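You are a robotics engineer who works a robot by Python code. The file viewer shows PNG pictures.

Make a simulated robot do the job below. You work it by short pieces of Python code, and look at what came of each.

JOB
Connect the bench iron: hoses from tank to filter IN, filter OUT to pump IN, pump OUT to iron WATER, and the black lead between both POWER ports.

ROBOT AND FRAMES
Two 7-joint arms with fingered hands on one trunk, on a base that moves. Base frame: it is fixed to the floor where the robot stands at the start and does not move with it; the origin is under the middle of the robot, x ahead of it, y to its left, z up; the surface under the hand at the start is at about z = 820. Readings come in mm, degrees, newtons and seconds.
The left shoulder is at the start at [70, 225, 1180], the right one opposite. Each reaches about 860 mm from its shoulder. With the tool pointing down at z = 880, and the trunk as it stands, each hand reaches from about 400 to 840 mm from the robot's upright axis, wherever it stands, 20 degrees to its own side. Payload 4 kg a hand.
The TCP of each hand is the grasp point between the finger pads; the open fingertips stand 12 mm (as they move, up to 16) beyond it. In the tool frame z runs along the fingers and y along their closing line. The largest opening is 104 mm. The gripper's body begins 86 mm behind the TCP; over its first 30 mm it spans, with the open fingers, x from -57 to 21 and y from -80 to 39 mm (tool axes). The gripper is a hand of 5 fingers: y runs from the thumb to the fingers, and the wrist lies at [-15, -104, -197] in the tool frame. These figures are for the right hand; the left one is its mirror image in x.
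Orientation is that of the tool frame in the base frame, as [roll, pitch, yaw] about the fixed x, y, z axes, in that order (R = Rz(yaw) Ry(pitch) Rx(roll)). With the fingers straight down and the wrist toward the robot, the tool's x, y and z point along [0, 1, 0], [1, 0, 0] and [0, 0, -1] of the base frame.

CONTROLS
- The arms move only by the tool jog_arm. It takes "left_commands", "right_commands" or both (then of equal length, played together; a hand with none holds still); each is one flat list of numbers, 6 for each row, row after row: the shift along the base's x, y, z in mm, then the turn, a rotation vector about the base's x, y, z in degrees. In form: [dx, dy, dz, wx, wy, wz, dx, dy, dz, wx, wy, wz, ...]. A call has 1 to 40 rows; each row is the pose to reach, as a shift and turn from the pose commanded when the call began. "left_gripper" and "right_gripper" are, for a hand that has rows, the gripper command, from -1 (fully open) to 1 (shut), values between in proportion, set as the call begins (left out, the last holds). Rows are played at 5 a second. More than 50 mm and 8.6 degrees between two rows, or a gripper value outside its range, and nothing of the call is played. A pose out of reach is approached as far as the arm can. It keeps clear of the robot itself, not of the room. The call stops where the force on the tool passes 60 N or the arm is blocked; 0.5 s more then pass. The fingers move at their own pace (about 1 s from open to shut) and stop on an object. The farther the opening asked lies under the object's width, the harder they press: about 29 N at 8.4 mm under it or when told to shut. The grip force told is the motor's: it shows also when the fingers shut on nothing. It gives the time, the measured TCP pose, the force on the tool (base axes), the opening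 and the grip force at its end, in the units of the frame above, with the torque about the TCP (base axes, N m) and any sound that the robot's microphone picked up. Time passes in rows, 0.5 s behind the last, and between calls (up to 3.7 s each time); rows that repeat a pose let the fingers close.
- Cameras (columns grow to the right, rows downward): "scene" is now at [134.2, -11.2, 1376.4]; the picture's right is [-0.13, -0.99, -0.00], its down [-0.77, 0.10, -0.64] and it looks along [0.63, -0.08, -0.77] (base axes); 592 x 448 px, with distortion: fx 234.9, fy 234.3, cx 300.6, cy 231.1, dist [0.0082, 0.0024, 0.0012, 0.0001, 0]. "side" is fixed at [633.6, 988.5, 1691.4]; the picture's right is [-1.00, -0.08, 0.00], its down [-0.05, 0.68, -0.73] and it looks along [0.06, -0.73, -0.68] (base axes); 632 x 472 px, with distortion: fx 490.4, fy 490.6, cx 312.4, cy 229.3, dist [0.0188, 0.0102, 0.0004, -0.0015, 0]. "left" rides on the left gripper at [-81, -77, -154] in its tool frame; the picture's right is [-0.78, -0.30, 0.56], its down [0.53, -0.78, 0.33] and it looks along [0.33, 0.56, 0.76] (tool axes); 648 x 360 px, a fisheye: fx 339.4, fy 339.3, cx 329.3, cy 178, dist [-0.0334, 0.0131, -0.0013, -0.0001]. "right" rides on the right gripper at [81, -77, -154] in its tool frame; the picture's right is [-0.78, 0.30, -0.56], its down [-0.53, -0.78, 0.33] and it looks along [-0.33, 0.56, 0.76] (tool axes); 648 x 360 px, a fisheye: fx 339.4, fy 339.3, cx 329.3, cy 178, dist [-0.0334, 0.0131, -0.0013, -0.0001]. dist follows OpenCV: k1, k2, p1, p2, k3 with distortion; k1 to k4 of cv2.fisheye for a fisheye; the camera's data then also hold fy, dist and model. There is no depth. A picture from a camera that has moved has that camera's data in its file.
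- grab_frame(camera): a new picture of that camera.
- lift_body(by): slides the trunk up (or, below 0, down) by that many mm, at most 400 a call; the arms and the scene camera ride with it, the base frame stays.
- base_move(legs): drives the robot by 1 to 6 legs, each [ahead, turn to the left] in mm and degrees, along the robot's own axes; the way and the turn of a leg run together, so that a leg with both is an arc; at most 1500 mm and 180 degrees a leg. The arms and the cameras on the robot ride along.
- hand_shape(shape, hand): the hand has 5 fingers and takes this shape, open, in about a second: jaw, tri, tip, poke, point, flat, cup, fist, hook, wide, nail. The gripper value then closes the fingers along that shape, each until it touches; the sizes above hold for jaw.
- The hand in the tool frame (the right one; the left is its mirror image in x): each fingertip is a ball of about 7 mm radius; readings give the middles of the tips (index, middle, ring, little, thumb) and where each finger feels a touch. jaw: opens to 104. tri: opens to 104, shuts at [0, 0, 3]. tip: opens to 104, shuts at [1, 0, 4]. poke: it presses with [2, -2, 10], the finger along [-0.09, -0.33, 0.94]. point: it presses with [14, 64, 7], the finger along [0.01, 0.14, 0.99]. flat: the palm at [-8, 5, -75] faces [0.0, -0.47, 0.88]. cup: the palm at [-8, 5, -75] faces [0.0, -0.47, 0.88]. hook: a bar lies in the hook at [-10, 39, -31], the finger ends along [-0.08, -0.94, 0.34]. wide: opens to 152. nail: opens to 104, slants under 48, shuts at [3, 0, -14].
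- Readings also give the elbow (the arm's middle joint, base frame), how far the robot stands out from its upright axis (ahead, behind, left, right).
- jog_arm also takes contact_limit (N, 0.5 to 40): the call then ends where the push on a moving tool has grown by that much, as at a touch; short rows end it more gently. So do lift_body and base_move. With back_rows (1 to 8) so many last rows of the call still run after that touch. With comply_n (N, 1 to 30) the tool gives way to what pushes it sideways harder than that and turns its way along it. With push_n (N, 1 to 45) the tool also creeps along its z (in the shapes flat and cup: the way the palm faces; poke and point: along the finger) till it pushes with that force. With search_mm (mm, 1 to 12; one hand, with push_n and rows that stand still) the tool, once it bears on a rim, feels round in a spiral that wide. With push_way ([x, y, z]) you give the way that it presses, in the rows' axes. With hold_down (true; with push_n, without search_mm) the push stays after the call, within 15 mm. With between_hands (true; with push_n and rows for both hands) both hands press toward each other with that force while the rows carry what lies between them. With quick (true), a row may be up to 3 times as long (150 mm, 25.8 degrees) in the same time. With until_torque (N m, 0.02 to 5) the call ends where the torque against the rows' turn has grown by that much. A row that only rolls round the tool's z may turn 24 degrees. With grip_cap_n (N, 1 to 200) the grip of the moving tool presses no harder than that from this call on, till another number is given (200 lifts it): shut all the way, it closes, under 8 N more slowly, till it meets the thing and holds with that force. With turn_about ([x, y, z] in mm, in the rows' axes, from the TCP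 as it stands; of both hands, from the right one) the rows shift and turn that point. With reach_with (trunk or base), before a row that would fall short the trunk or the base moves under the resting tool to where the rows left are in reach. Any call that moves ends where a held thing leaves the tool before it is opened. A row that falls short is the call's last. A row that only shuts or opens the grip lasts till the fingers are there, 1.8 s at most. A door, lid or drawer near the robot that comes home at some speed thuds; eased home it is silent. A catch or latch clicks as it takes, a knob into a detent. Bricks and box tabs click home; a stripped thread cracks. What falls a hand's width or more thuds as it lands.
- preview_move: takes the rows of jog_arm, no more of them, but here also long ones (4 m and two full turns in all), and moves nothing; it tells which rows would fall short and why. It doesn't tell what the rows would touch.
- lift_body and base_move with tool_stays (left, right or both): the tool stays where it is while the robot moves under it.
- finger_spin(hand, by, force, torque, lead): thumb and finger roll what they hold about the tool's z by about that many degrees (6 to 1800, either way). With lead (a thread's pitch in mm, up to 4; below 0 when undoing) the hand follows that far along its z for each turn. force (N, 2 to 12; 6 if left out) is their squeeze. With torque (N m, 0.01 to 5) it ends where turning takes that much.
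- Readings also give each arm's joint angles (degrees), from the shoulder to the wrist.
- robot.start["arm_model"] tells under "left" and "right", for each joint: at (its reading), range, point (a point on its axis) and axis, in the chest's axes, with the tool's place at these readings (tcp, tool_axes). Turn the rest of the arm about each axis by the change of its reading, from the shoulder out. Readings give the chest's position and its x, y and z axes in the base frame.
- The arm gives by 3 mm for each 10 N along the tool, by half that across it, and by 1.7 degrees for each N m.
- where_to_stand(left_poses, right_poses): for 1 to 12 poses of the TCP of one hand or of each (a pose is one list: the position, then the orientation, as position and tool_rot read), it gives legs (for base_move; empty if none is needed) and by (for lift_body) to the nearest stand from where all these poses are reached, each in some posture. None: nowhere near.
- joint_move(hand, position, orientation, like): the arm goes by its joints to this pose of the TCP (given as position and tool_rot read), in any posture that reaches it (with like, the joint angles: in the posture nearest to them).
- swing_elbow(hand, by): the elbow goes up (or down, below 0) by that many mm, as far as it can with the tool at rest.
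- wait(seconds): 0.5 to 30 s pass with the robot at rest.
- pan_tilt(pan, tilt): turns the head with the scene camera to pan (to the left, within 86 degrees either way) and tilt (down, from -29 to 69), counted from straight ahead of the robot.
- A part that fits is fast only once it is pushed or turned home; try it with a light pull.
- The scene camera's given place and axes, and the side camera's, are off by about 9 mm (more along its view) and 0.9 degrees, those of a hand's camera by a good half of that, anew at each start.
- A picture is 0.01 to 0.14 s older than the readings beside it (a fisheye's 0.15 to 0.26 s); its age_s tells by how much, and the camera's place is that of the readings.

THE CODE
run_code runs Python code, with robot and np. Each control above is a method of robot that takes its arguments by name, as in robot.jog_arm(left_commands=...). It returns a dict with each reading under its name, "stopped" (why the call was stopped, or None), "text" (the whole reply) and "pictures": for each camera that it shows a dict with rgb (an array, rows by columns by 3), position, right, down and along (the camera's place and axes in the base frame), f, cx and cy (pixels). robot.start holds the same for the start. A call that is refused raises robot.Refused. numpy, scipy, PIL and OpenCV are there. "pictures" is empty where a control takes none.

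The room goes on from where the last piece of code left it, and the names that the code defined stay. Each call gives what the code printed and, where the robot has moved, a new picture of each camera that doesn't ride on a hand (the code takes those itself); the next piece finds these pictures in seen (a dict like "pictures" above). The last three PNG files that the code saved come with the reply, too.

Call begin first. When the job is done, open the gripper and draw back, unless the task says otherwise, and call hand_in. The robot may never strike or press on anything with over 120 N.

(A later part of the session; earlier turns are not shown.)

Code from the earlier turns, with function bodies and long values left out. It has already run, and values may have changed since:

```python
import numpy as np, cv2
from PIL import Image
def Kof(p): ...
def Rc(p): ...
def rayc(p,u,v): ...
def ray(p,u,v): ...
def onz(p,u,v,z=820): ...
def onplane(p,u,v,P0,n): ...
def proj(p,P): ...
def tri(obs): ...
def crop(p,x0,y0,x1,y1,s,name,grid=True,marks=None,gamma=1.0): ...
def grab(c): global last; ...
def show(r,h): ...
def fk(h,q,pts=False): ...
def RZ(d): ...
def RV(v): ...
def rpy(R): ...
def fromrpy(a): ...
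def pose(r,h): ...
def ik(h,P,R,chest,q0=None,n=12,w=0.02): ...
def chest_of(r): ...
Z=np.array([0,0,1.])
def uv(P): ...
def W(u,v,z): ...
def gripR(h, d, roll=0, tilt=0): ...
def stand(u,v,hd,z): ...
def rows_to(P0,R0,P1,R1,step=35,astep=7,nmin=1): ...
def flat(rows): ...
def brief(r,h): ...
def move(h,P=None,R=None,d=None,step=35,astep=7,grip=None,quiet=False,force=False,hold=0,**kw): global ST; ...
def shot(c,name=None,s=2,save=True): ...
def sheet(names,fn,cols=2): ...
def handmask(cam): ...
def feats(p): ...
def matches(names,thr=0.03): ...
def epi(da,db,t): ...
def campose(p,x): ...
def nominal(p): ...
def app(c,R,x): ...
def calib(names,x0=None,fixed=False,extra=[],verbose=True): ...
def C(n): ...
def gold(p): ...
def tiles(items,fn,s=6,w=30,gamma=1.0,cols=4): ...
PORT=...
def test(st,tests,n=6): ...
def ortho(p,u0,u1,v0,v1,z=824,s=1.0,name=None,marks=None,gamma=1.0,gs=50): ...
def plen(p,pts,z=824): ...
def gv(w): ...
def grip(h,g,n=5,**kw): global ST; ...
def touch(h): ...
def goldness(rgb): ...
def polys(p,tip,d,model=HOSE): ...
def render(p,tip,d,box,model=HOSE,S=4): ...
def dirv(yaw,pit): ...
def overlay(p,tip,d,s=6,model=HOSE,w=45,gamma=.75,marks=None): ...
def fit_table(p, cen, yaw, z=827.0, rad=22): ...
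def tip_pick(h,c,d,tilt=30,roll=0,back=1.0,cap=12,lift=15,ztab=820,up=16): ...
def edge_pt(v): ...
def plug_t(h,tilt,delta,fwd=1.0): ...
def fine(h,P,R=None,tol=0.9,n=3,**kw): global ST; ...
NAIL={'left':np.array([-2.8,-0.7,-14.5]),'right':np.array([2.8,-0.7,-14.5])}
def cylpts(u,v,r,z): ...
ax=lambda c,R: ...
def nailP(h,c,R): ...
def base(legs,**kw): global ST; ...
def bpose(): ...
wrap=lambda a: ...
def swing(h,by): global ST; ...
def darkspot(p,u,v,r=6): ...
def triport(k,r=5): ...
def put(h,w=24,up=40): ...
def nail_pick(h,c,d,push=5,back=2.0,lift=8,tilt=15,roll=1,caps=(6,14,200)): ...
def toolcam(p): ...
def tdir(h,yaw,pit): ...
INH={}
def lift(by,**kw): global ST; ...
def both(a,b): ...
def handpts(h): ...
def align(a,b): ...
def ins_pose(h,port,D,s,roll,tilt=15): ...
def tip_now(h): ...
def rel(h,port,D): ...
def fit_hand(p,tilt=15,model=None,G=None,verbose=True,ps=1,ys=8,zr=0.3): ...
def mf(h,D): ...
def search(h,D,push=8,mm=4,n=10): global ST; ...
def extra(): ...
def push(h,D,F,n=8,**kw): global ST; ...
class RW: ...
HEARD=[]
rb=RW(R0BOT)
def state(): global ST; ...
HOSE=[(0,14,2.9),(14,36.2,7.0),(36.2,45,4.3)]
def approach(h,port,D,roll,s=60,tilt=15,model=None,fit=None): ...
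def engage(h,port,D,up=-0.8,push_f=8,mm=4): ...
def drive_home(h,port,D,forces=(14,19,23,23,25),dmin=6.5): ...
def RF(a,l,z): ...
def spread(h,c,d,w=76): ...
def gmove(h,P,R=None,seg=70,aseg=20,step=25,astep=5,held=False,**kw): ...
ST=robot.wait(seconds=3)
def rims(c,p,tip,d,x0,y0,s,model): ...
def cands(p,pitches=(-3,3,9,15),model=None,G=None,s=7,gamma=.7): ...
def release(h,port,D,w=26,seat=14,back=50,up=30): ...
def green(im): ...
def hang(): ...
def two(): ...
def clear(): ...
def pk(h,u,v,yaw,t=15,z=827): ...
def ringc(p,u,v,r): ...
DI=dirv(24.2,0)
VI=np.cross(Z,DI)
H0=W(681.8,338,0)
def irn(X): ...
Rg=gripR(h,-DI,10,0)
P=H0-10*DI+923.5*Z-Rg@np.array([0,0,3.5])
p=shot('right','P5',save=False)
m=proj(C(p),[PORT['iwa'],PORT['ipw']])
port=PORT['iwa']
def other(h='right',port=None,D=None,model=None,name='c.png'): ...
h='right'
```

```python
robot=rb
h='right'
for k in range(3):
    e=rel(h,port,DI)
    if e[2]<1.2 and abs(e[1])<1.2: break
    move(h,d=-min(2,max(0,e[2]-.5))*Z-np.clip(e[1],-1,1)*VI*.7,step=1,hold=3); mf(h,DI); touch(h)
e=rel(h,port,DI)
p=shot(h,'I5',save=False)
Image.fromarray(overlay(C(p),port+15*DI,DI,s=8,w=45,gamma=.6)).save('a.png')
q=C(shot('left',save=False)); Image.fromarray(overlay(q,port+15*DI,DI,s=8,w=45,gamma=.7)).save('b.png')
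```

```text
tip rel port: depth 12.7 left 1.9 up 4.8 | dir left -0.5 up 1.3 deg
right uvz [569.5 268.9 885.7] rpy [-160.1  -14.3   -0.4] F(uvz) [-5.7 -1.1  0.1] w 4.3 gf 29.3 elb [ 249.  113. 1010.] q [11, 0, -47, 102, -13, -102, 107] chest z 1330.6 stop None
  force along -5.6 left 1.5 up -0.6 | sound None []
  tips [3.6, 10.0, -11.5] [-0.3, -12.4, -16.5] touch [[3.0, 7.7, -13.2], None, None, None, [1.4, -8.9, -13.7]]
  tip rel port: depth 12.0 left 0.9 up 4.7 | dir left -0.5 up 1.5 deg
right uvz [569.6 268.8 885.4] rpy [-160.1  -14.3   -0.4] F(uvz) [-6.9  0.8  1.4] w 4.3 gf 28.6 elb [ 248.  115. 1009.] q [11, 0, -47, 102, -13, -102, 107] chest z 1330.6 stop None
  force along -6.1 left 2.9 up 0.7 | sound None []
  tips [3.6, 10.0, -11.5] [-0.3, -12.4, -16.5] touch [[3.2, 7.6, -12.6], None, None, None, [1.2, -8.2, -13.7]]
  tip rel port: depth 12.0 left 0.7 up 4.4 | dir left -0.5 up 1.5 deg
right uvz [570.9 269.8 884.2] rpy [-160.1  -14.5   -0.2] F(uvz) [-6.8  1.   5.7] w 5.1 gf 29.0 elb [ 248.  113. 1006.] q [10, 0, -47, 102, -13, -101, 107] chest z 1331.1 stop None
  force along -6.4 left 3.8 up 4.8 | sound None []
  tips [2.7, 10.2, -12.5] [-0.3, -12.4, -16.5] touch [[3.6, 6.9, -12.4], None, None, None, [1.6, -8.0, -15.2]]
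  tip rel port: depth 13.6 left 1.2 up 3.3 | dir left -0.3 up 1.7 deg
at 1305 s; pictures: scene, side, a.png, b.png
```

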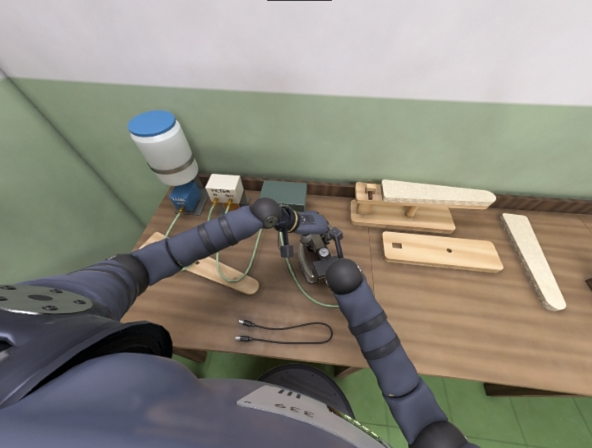

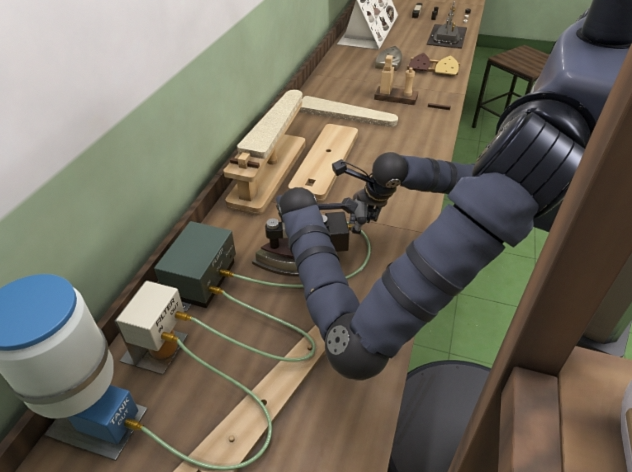

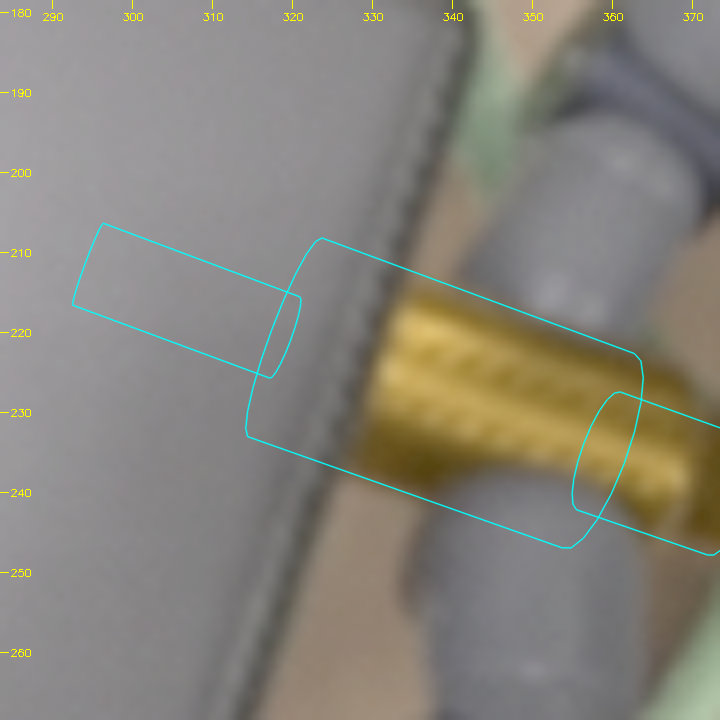

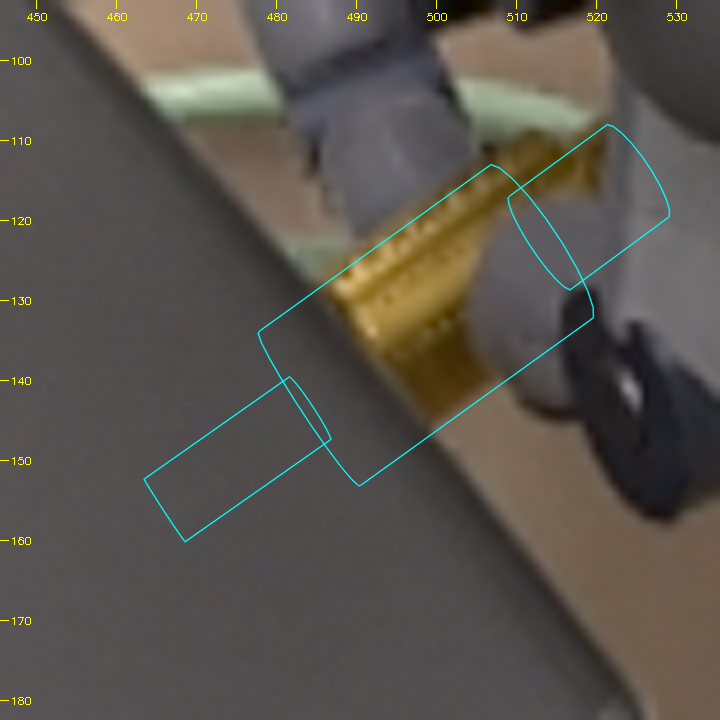

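```python
robot=rb
h='right'
zt=pose(ST,h)[1][:,2]; zt=zt-(zt@DI)*DI; zt/=np.linalg.norm(zt)
move(h,d=zt*1.5,step=1,hold=3); mf(h,DI); rel(h,port,DI)
F=np.array(ST[h+'_mean force']); Fp=F-(F@DI)*DI
if np.linalg.norm(Fp)>3: move(h,d=Fp/np.linalg.norm(Fp)*1.0,step=1,hold=3); mf(h,DI); rel(h,port,DI)
ok=drive_home(h,port,DI); print(ok,HEARD[-2:]); mf('left',DI); brief(ST,'left')
push(h,DI,1); rel(h,port,DI)
p=shot(h,'I5',save=False)
Image.fromarray(overlay(C(p),port+15*DI,DI,s=8,w=45,gamma=.6)).save('a.png')
q=C(shot('left',save=False)); Image.fromarray(overlay(q,port+15*DI,DI,s=8,w=45,gamma=.7)).save('b.png')
```

```text
right uvz [571.  269.9 883.7] rpy [-160.1  -14.6   -0.2] F(uvz) [-6.6  1.5  7. ] w 5.3 gf 29.3 elb [ 248.  113. 1006.] q [10, 0, -47, 102, -13, -101, 107] chest z 1331.1 stop None
  force along -6.4 left 3.4 up 6.5 | sound None []
  tip rel port: depth 13.7 left 1.3 up 2.8 | dir left -0.3 up 1.8 deg
right uvz [570.1 269.6 882.7] rpy [-160.1  -14.5   -0.3] F(uvz) [-7.3 -0.8  6.4] w 5.0 gf 28.7 elb [ 249.  117. 1008.] q [10, 0, -47, 102, -13, -101, 107] chest z 1331.1 stop None
  force along -6.9 left 1.7 up 5.4 | sound None []
  tip rel port: depth 12.7 left 1.3 up 1.8 | dir left -0.4 up 1.7 deg
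right uvz [570.4 269.5 882.6] rpy [-160.1  -14.5   -0.3] F(uvz) [-6.9 -0.9  5.1] w 5.0 gf 29.0 elb [ 248.  115. 1009.] q [10, 0, -47, 102, -13, -101, 107] chest z 1331.1 stop None
  tips [2.7, 10.2, -12.5] [-0.3, -12.4, -16.5] touch [[3.2, 6.4, -12.3], None, None, None, [0.9, -7.5, -15.7]]

  tip rel port: depth 13.0 left 1.1 up 1.7 | dir left -0.4 up 1.7 deg
right uvz [571.5 268.7 882.9] rpy [-160.   -14.6   -0.4] F(uvz) [-11.1  -4.3   5.6] w 5.4 gf 29.1 elb [ 248.  115. 1011.] q [11, 0, -47, 102, -13, -101, 107] chest z 1332.8 stop None
  tips [2.7, 10.2, -12.5] [0.4, -12.3, -16.5] touch [[3.1, 7.3, -12.9], None, None, None, [0.9, -7.2, -14.3]]

  tip rel port: depth 13.6 left -0.1 up 2.0 | dir left -0.4 up 1.9 deg
right uvz [575.3 270.1 881.3] rpy [-160.1  -14.5   -0.6] F(uvz) [-14.7  -8.4   4.4] w 5.5 gf 28.9 elb [ 255.  118. 1010.] q [11, -1, -46, 101, -13, -101, 107] chest z 1332.8 stop None
  tips [2.7, 10.2, -12.5] [-0.3, -12.2, -17.0] touch [[2.8, 7.1, -12.7], None, None, None, [0.4, -6.8, -15.7]]

  tip rel port: depth 17.7 left -0.5 up 0.4 | dir left -0.7 up 1.7 deg
right uvz [581.  273.4 880.7] rpy [-160.   -14.4   -0.7] F(uvz) [-14.3  -6.8   3. ] w 5.2 gf 29.0 elb [ 257.  118. 1008.] q [12, -1, -46, 100, -13, -100, 107] chest z 1332.7 stop None
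  tips [2.5, 9.3, -11.4] [-2.3, -10.1, -19.9] touch [[3.2, 7.0, -12.9], None, None, None, [-1.0, -5.8, -17.5]]

  tip rel port: depth 24.2 left 0.1 up -0.3 | dir left -0.7 up 1.7 deg
False [(1004.6, 'snap'), (1136.6, 'snap')]
  force along 9.8 left 0.2 up -0.0 | sound None []
left uvz [675.6 336.5 926.6] rpy [170.2  -0.9   9.6] F(uvz) [8.7 4.4 0. ] w 18.5 gf 24.6 elb [ 447.  714. 1091.] q [23, 38, -42, 104, 52, -49, -13] chest z 1332.8 stop None
right uvz [578.9 273.4 881. ] rpy [-160.1  -14.4   -0.3] F(uvz) [-1.3 -1.6  1.4] w 5.1 gf 25.8 elb [ 251.  118. 1010.] q [11, -1, -46, 100, -13, -100, 106] chest z 1332.1 stop None
  tips [2.5, 9.3, -11.4] [-0.9, -11.5, -18.3] touch [[2.3, 6.5, -13.7], None, None, None, [-0.9, -6.3, -17.1]]

  tip rel port: depth 22.3 left 1.2 up 0.0 | dir left -0.4 up 1.6 deg
at 1317 s; pictures: scene, side, a.png, b.png
```

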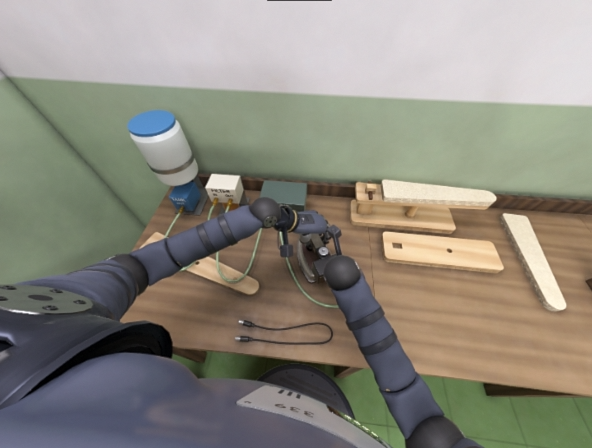

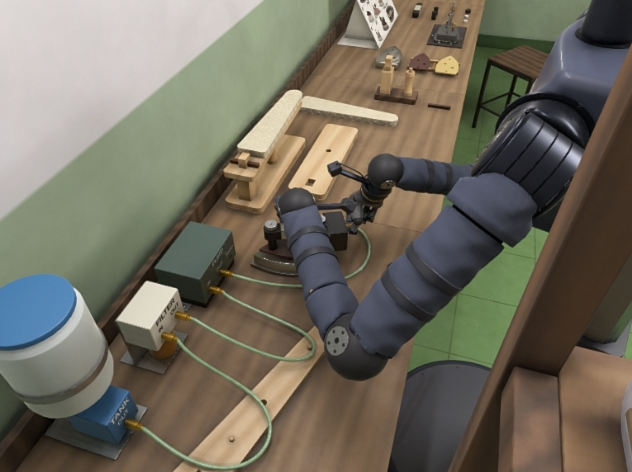

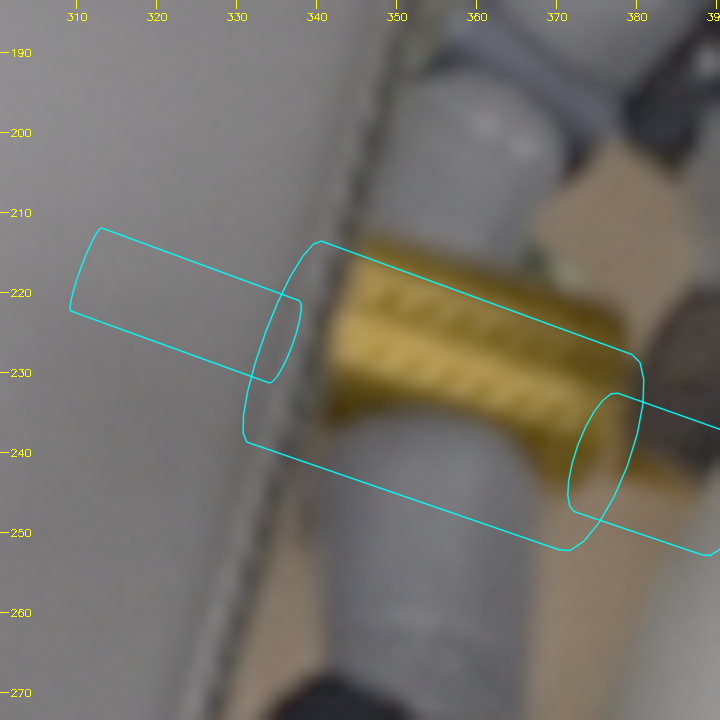

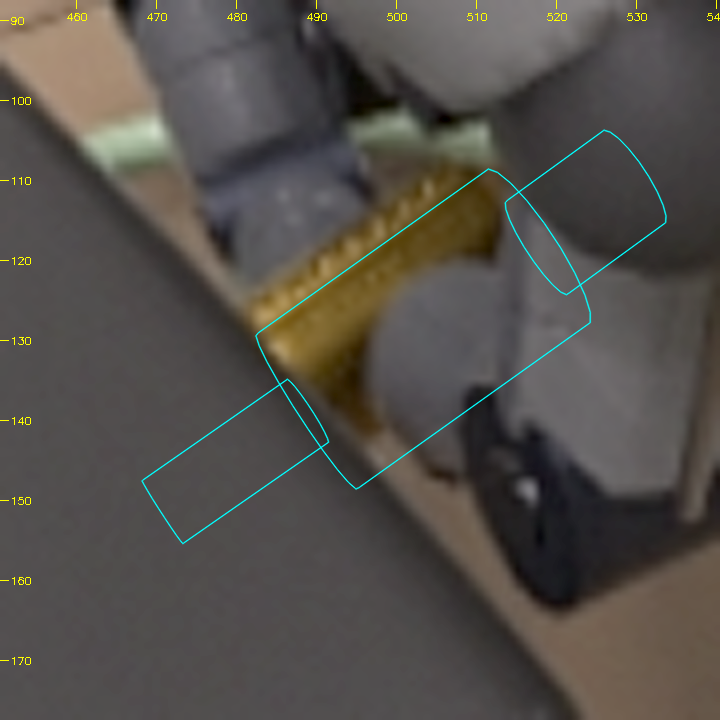

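```python
robot=rb
p=shot('left','L8',save=False); brief(ST,'left'); brief(ST,'right')
a=ortho(C('L7'),540,680,230,370,z=933,s=5,gamma=.7,gs=20); b=ortho(C('L8'),540,680,230,370,z=933,s=5,gamma=.7,gs=20)
Image.fromarray(np.hstack([a,b])).save('a.png')
Image.fromarray(cv2.resize(p['rgb'],None,fx=2,fy=2,interpolation=cv2.INTER_CUBIC)).save('b.png')
p=shot('right','P6',save=False)
Image.fromarray(cv2.resize(p['rgb'],None,fx=2,fy=2,interpolation=cv2.INTER_CUBIC)).save('c.png')
```

```text
left uvz [675.8 336.3 926.6] rpy [170.1  -0.8   9.4] F(uvz) [6.2 4.  1.7] w 18.0 gf 24.8 elb [ 447.  714. 1091.] q [23, 38, -42, 105, 52, -49, -13] chest z 1332.1 stop None
right uvz [578.9 273.7 880.7] rpy [-160.1  -14.4   -0.3] F(uvz) [-1.2 -1.3  1.1] w 5.1 gf 28.8 elb [ 251.  118. 1010.] q [11, -1, -46, 100, -13, -100, 107] chest z 1332.1 stop None
at 1318 s; pictures: scene, side, a.png, b.png, c.png
```

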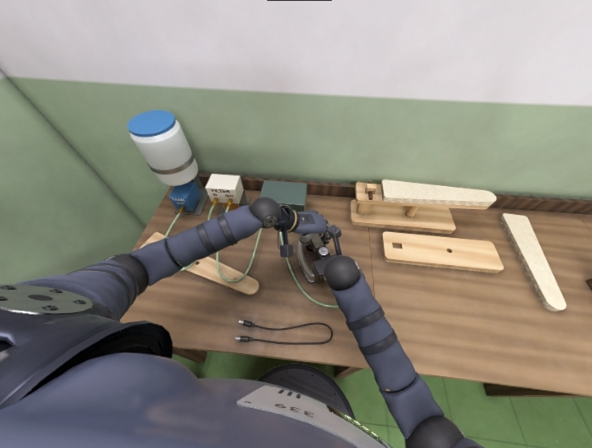

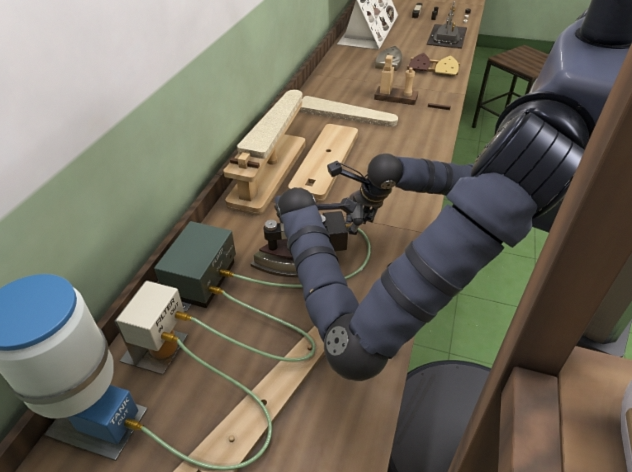

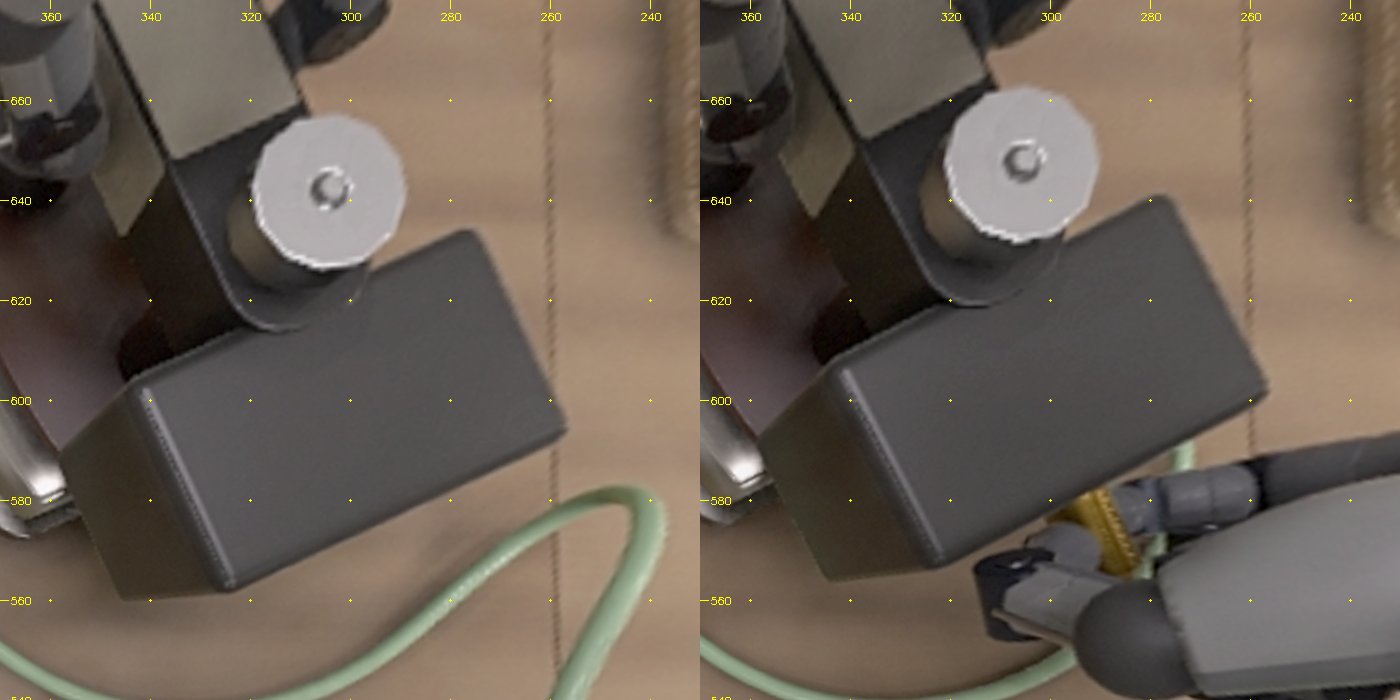

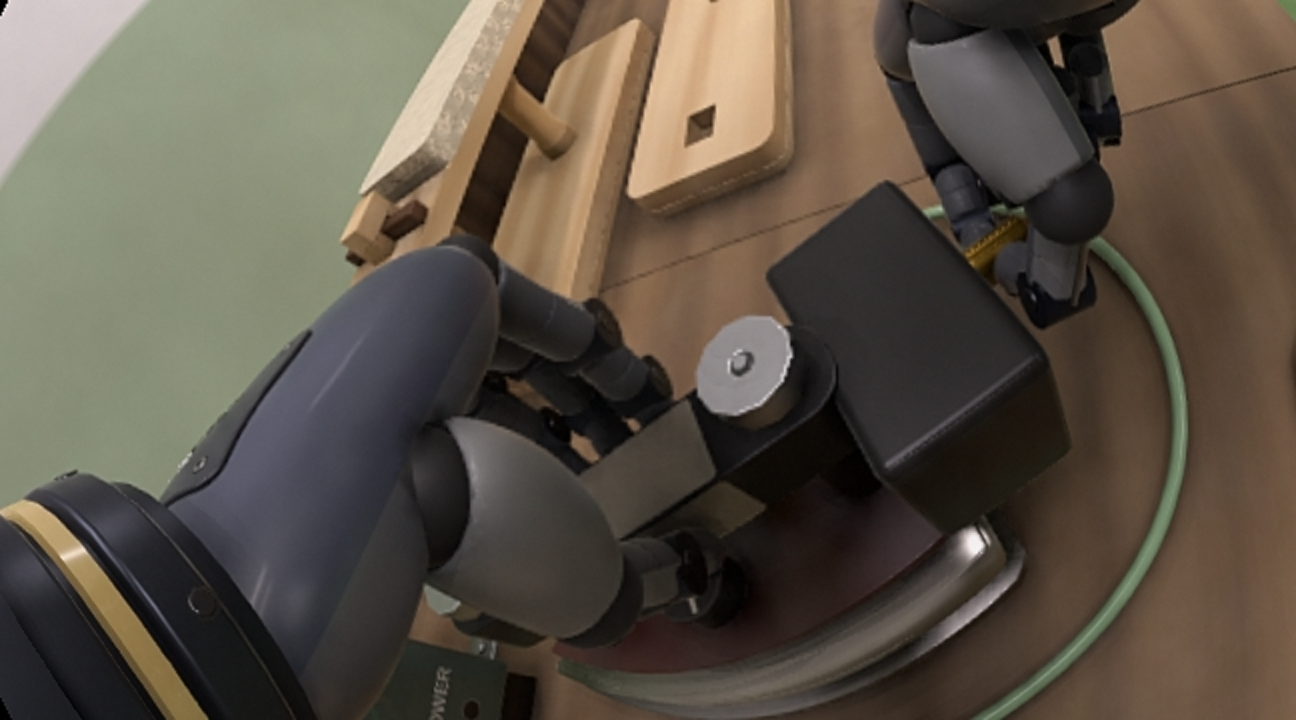

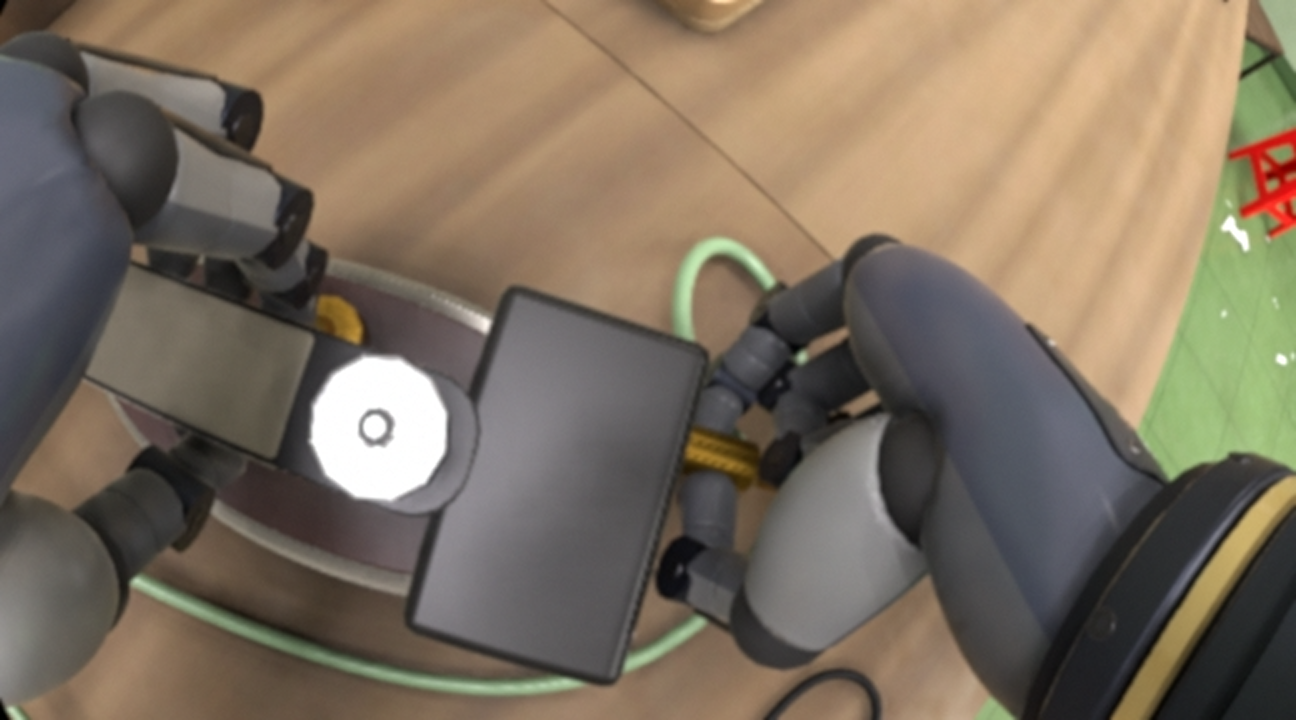

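```python
robot=rb
h='right'
PORT0=dict(PORT); DI0=DI.copy()
port=W(591.7,271.4,897.1); DI=dirv(26.4,0); VI=np.cross(Z,DI)
grip(h,gv(20),n=6,grip_cap_n=200); mf(h,DI)
p=shot(h,'I5',save=False); a=overlay(C(p),port+10*DI,DI,s=7,w=45,gamma=.6)
q=C(shot('left',save=False)); b=overlay(q,port+10*DI,DI,s=7,w=45,gamma=.7)
Image.fromarray(np.hstack([a,b])).save('a.png')
P,R=pose(ST,h); ft=np.array(ST[h+'_fingertips']); 
for nm,t in (('index',ft[0]),('thumb',ft[4])):
    e=P+R@t-port; print(nm,np.round([e@DI,e@VI,e[2]],1))
```

```text
right uvz [577.4 273.3 883.2] rpy [-160.   -14.4   -0.4] F(uvz) [-3.4 -1.8  6.4] w 20.3 gf 0.1 elb [ 251.  118. 1010.] q [11, -1, -46, 101, -14, -101, 107] chest z 1331.6 stop None
  tips [[3.2, 18.2, -13.8], [-9.1, -3.6, -47.9]] [1.4, -17.5, -15.1] touch [None, [-6.5, 3.5, -24.9], None, None, None]
  force along -3.0 left 0.0 up 4.5 | sound None []
index [-15.8 -12.1  -5.8]
thumb [-13.3  20.1   6.3]
at 1321 s; pictures: scene, side, a.png
```

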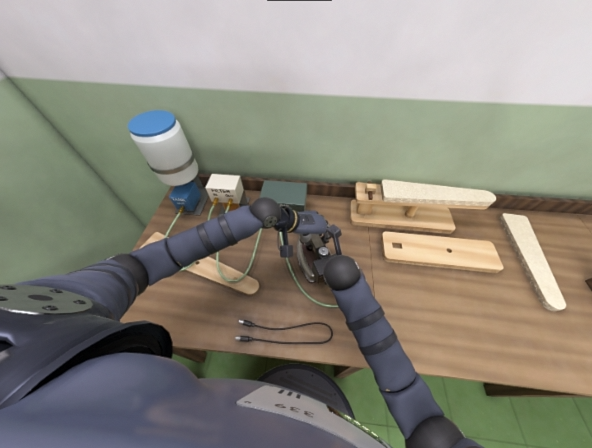

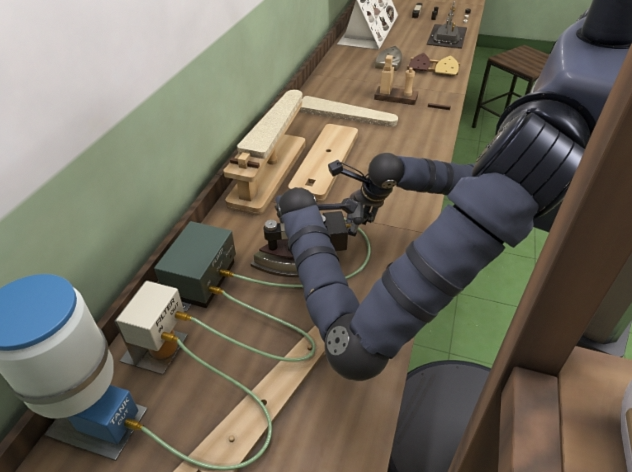

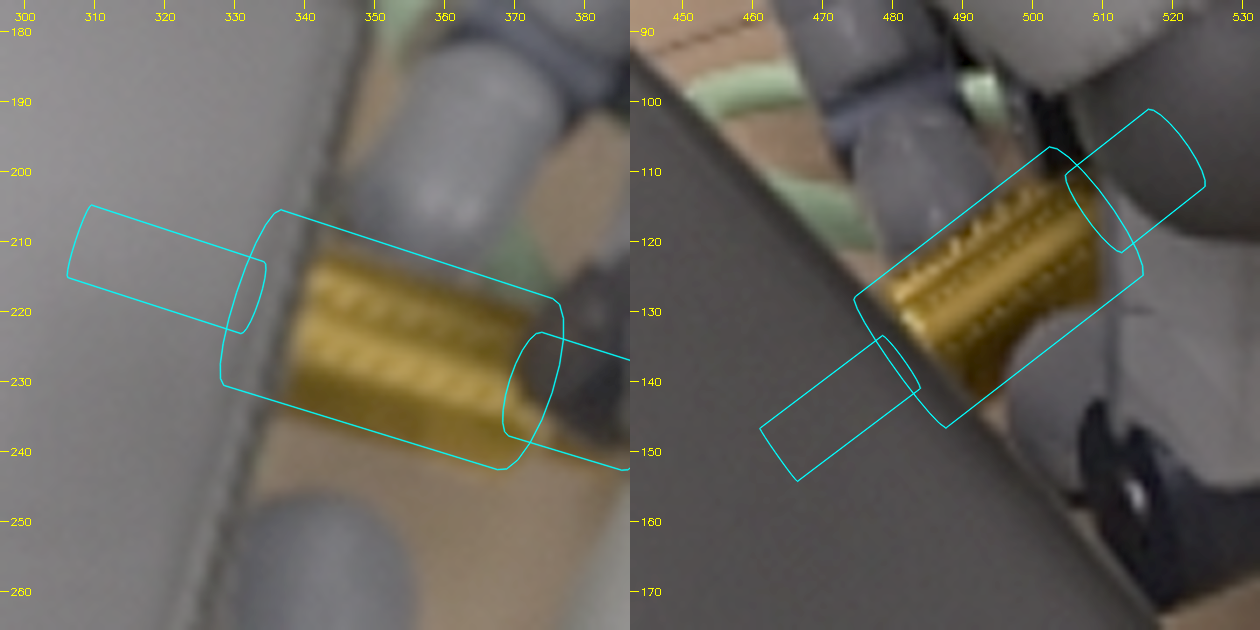

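```python
robot=rb
h='right'
port=W(591.1,272.6,897.1)
INH[h]=(np.array([30.3,-2.2,-7.7]),tdir(h,0,15))
P,R=ins_pose(h,port,DI,-7.5,20)
move(h,d=3*Z,step=1.5,hold=2); mf(h,DI); touch(h)
move(h,P+3*Z,R,step=2,hold=2,contact_limit=4); mf(h,DI); touch(h)
fine(h,P+0.5*Z,R,tol=0.7); mf(h,DI); touch(h); rel(h,port,DI)
p=shot(h,'I5',save=False); a=overlay(C(p),port+10*DI,DI,s=7,w=45,gamma=.6)
q=C(shot('left',save=False)); b=overlay(q,port+10*DI,DI,s=7,w=45,gamma=.7)
Image.fromarray(np.hstack([a,b])).save('a.png')
def tips(h,port,D):
    P,R=pose(ST,h); ft=np.array(ST[h+'_fingertips']); L=np.cross(Z,D)
    print('  balls',[np.round([(P+R@t-port)@D,(P+R@t-port)@L,(P+R@t-port)[2]],1).tolist() for t in (ft[0],ft[4])])
tips(h,port,DI)
```

```text
right uvz [576.1 272.8 883.7] rpy [-160.   -14.3   -0.4] F(uvz) [-3.  -2.3  2.5] w 20.7 gf 0.2 elb [ 253.  122. 1012.] q [11, -1, -46, 101, -14, -101, 106] chest z 1331.6 stop None
  force along -3.7 left 0.6 up 3.2 | sound None []
  tips [2.6, 16.9, -14.0] [1.4, -17.5, -15.1] touch [None, [-6.4, 5.1, -24.8], None, None, None]
right uvz [575.3 267.9 886.6] rpy [-159.5  -14.5    6.8] F(uvz) [-0.6 -0.5  0.1] w 20.6 gf 0.0 elb [ 249.  100. 1008.] q [12, 2, -46, 103, -9, -99, 100] chest z 1330.4 stop None
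  force along -0.5 left 0.2 up 0.1 | sound None []
  tips [2.6, 16.9, -14.0] [1.4, -17.5, -15.1] touch None
  fine 2 err [-0.8 -1.4  0.2]
  force along -0.0 left -0.1 up 0.2 | sound None []
  tips [2.6, 16.9, -14.0] [1.4, -17.5, -15.1] touch None
  tip rel port: depth 6.2 left -0.8 up 0.7 | dir left 0.3 up -0.1 deg
  balls [[-22.1, -18.4, -6.9], [-23.7, 13.6, 5.7]]
at 1327 s; pictures: scene, side, a.png
```

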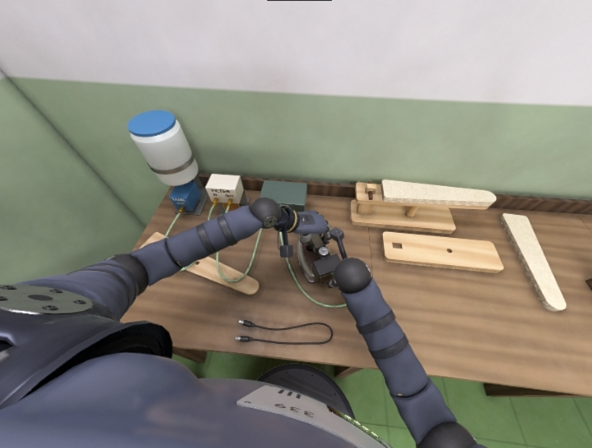

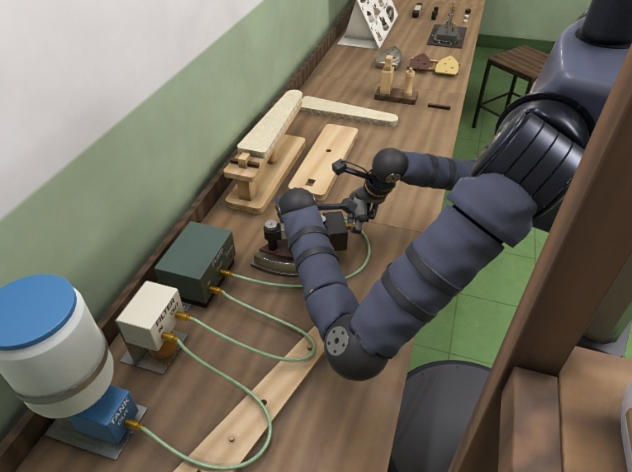

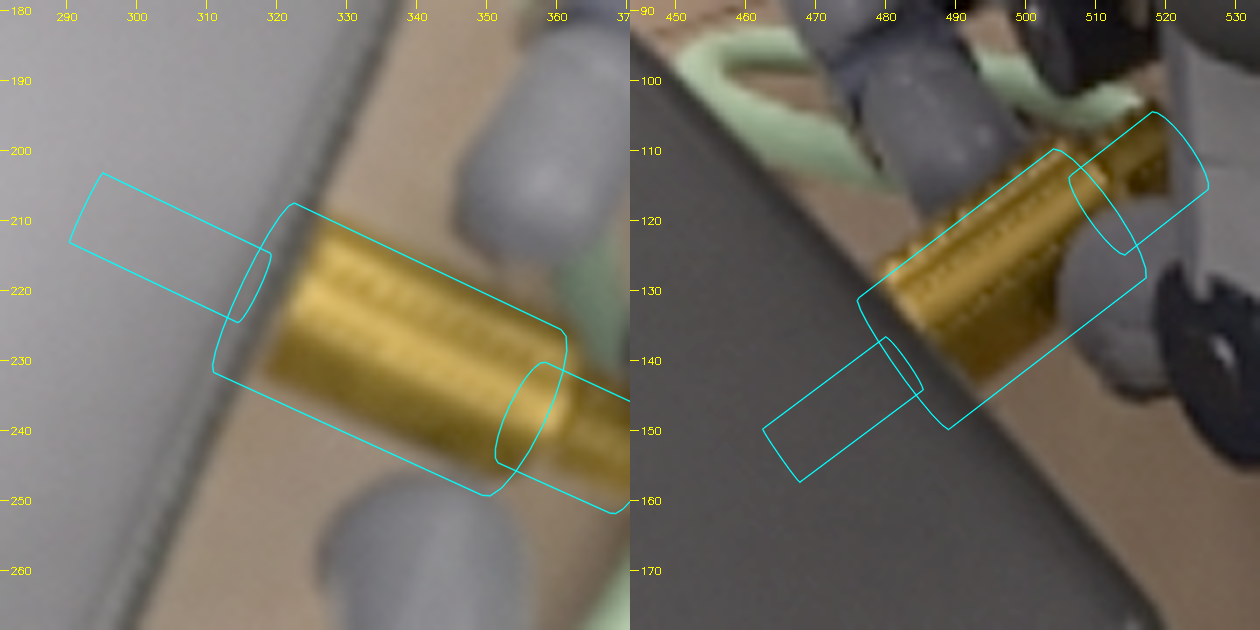

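```python
robot=rb
h='right'
move(h,d=1.3*DI+0.6*Z,step=1,hold=3,quiet=True); tips(h,port,DI)
for cp in (6,14,200): grip(h,1,n=6 if cp==6 else 4,grip_cap_n=cp)
state(); mf(h,DI); tips(h,port,DI)
p=shot(h,'I5',save=False); a=overlay(C(p),port+10*DI,DI,s=7,w=45,gamma=.6)
q=C(shot('left',save=False)); b=overlay(q,port+10*DI,DI,s=7,w=45,gamma=.7)
Image.fromarray(np.hstack([a,b])).save('a.png')
```

```text
balls [[-18.6, -16.3, -6.3], [-20.2, 15.7, 6.3]]
right uvz [573.2 268.6 883.3] rpy [-159.1  -14.     6.8] F(uvz) [-0.6 -0.6 -0.3] w 9.5 gf 5.9 elb [ 249.  101. 1013.] q [11, 2, -46, 103, -9, -99, 100] chest z 1330.4 stop None
  tips [[4.2, 10.6, -12.5], [-9.4, -3.1, -58.4]] [3.2, -13.7, -15.0] touch [[3.8, 7.2, -13.8], None, None, None, [3.0, -8.1, -14.9]]
right uvz [573.4 268.5 883.2] rpy [-159.   -14.     6.7] F(uvz) [-0.1 -0.2  1. ] w 8.7 gf 14.0 elb [ 249.  101. 1013.] q [11, 2, -46, 103, -9, -99, 100] chest z 1330.4 stop None
  tips [[2.6, 10.9, -13.3], [-9.4, -3.1, -58.4]] [1.4, -13.4, -15.1] touch [[3.2, 7.2, -13.5], None, None, None, [1.8, -8.3, -15.3]]
right uvz [573.3 268.7 883.1] rpy [-159.1  -14.     6.8] F(uvz) [-0.1  0.4 -0.1] w 7.5 gf 29.0 elb [ 249.  101. 1013.] q [11, 2, -46, 103, -9, -99, 100] chest z 1330.4 stop None
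  tips [[3.3, 10.7, -14.5], [-9.4, -3.1, -58.4]] [2.5, -12.3, -15.9] touch [[3.5, 6.5, -14.0], None, None, None, [3.5, -7.8, -16.2]]
  force along -0.3 left -0.0 up 0.1 | sound None []
  balls [[-18.2, -10.8, -3.8], [-19.4, 10.4, 5.3]]
at 1334 s; pictures: scene, side, a.png
```

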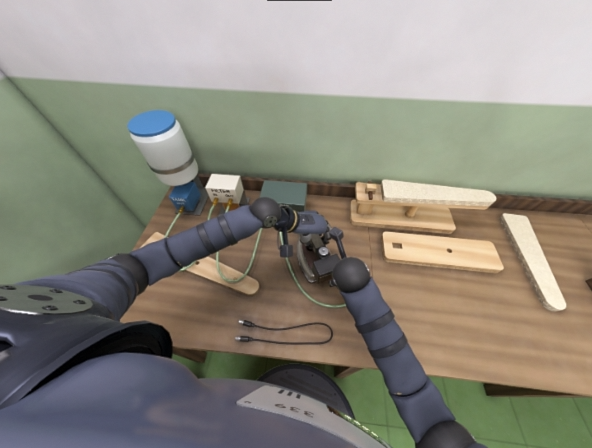

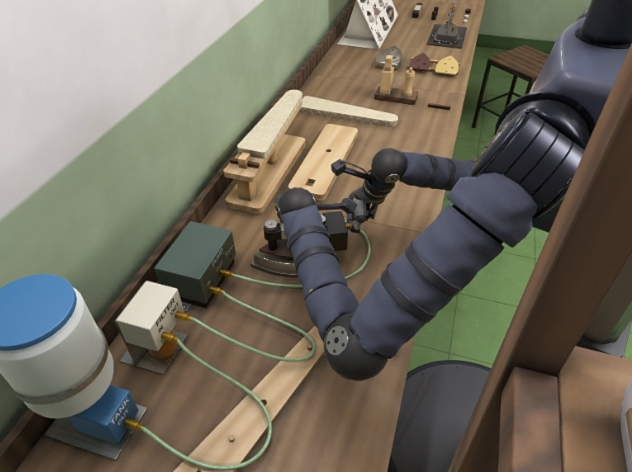

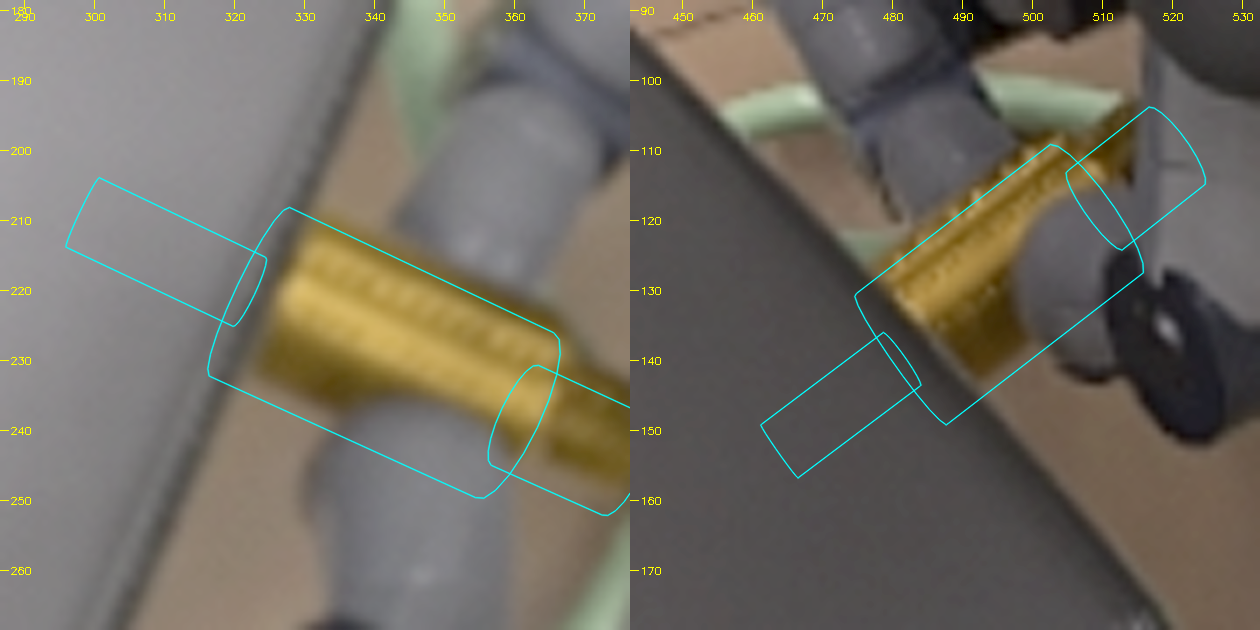

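```python
robot=rb
h='right'
grip('left',1,n=2,grip_cap_n=200)
n0=len(HEARD); ims=[]
for F in (10,15,19,23):
    push(h,DI,F,n=5); mf(h,DI); mf('left',DI); tips(h,port,DI)
    if len(HEARD)>n0: break
    P,R=pose(ST,h)
    if (P+R@NAIL[h]-port)@DI>-8: break
push(h,DI,1); tips(h,port,DI); print(HEARD[-2:])
p=shot(h,'I5',save=False); a=overlay(C(p),port+14*DI,DI,s=7,w=45,gamma=.6)
q=C(shot('left',save=False)); b=overlay(q,port+14*DI,DI,s=7,w=45,gamma=.7)
Image.fromarray(np.hstack([a,b])).save('a.png')
```

```text
left uvz [671.7 334.4 927.4] rpy [170.2  -0.6   8.7] F(uvz) [3.1 3.  2.2] w 17.4 gf 28.8 elb [ 445.  715. 1094.] q [23, 39, -42, 105, 53, -49, -14] chest z 1330.4 stop None
  tips [[-2.1, 17.4, 4.6], [10.8, 16.9, 3.8]] [1.3, -22.1, 2.6] touch [[-2.1, 12.6, 3.4], [10.2, 13.5, 3.4], [27.6, 12.5, -0.5], [43.8, 12.3, -8.7], [1.3, -18.1, 3.9]]
right uvz [574.7 268.7 882.1] rpy [-159.   -13.8    6.5] F(uvz) [-8.1 -3.5 -0.3] w 7.6 gf 28.9 elb [ 252.  107. 1012.] q [12, 1, -46, 102, -9, -99, 100] chest z 1330.3 stop None
  tips [3.0, 10.7, -14.1] [0.6, -12.3, -16.2] touch [[3.1, 7.1, -13.8], None, None, None, [1.3, -7.9, -15.6]]

  force along -7.2 left 0.6 up 0.3 | sound None []
  force along 7.4 left 0.7 up 1.2 | sound None []
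  balls [[-17.1, -11.2, -5.2], [-19.9, 9.9, 4.1]]
right uvz [575.  268.3 883.4] rpy [-159.   -13.8    6.4] F(uvz) [-12.   -4.6   1.2] w 7.7 gf 29.2 elb [ 251.  107. 1011.] q [12, 1, -46, 102, -9, -99, 100] chest z 1330.3 stop None
  tips [3.0, 10.7, -14.1] [0.6, -12.3, -16.2] touch [[3.0, 6.7, -14.6], None, None, None, [0.6, -8.2, -16.5]]

  force along -12.7 left 0.2 up 0.5 | sound None []
  force along 9.0 left -0.1 up 0.5 | sound None []
  balls [[-17.0, -11.7, -3.9], [-19.8, 9.3, 5.4]]
right uvz [577.6 268.4 881.7] rpy [-159.1  -13.8    6.3] F(uvz) [-14.3  -7.9   1.3] w 7.8 gf 28.8 elb [ 255.  109. 1012.] q [12, 1, -46, 101, -9, -99, 100] chest z 1331.6 stop None
  tips [3.5, 10.8, -14.1] [-1.1, -12.1, -16.9] touch [[2.8, 6.1, -14.1], None, None, None, [-0.2, -7.0, -15.0]]

  force along -15.9 left -0.0 up 0.9 | sound None []
  force along 9.5 left 0.2 up 0.1 | sound None []
  balls [[-14.3, -13.0, -5.5], [-19.3, 8.0, 3.9]]
  >> HEARD snap at 1339.3
right uvz [584.6 271.  881.6] rpy [-159.1  -13.8    6.3] F(uvz) [-15.4  -9.    1.6] w 8.2 gf 28.9 elb [ 257.  110. 1012.] q [13, 0, -45, 100, -9, -99, 100] chest z 1331.6 stop None
  tips [3.5, 10.8, -14.1] [-1.1, -11.4, -17.3] touch [[3.0, 6.6, -14.1], None, None, None, [-0.1, -6.9, -15.6]]
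heard: snap
  force along -15.9 left -0.5 up 1.0 | sound None []
  force along 10.0 left 0.5 up 0.4 | sound None []
  balls [[-6.8, -13.7, -5.6], [-12.0, 6.5, 3.9]]
right uvz [581.4 270.5 884.3] rpy [-158.9  -13.9    6.4] F(uvz) [-0.4 -2.4 -0.2] w 7.9 gf 29.2 elb [ 256.  112. 1011.] q [12, 1, -45, 101, -9, -99, 100] chest z 1331.4 stop None
  tips [3.5, 10.8, -14.1] [1.4, -12.6, -15.8] touch [[3.3, 7.0, -13.6], None, None, None, [1.2, -7.3, -16.0]]

  balls [[-9.9, -12.8, -3.0], [-12.3, 8.8, 6.2]]
[(1136.6, 'snap'), (1339.3, 'snap')]
at 1342 s; pictures: scene, side, a.png
```

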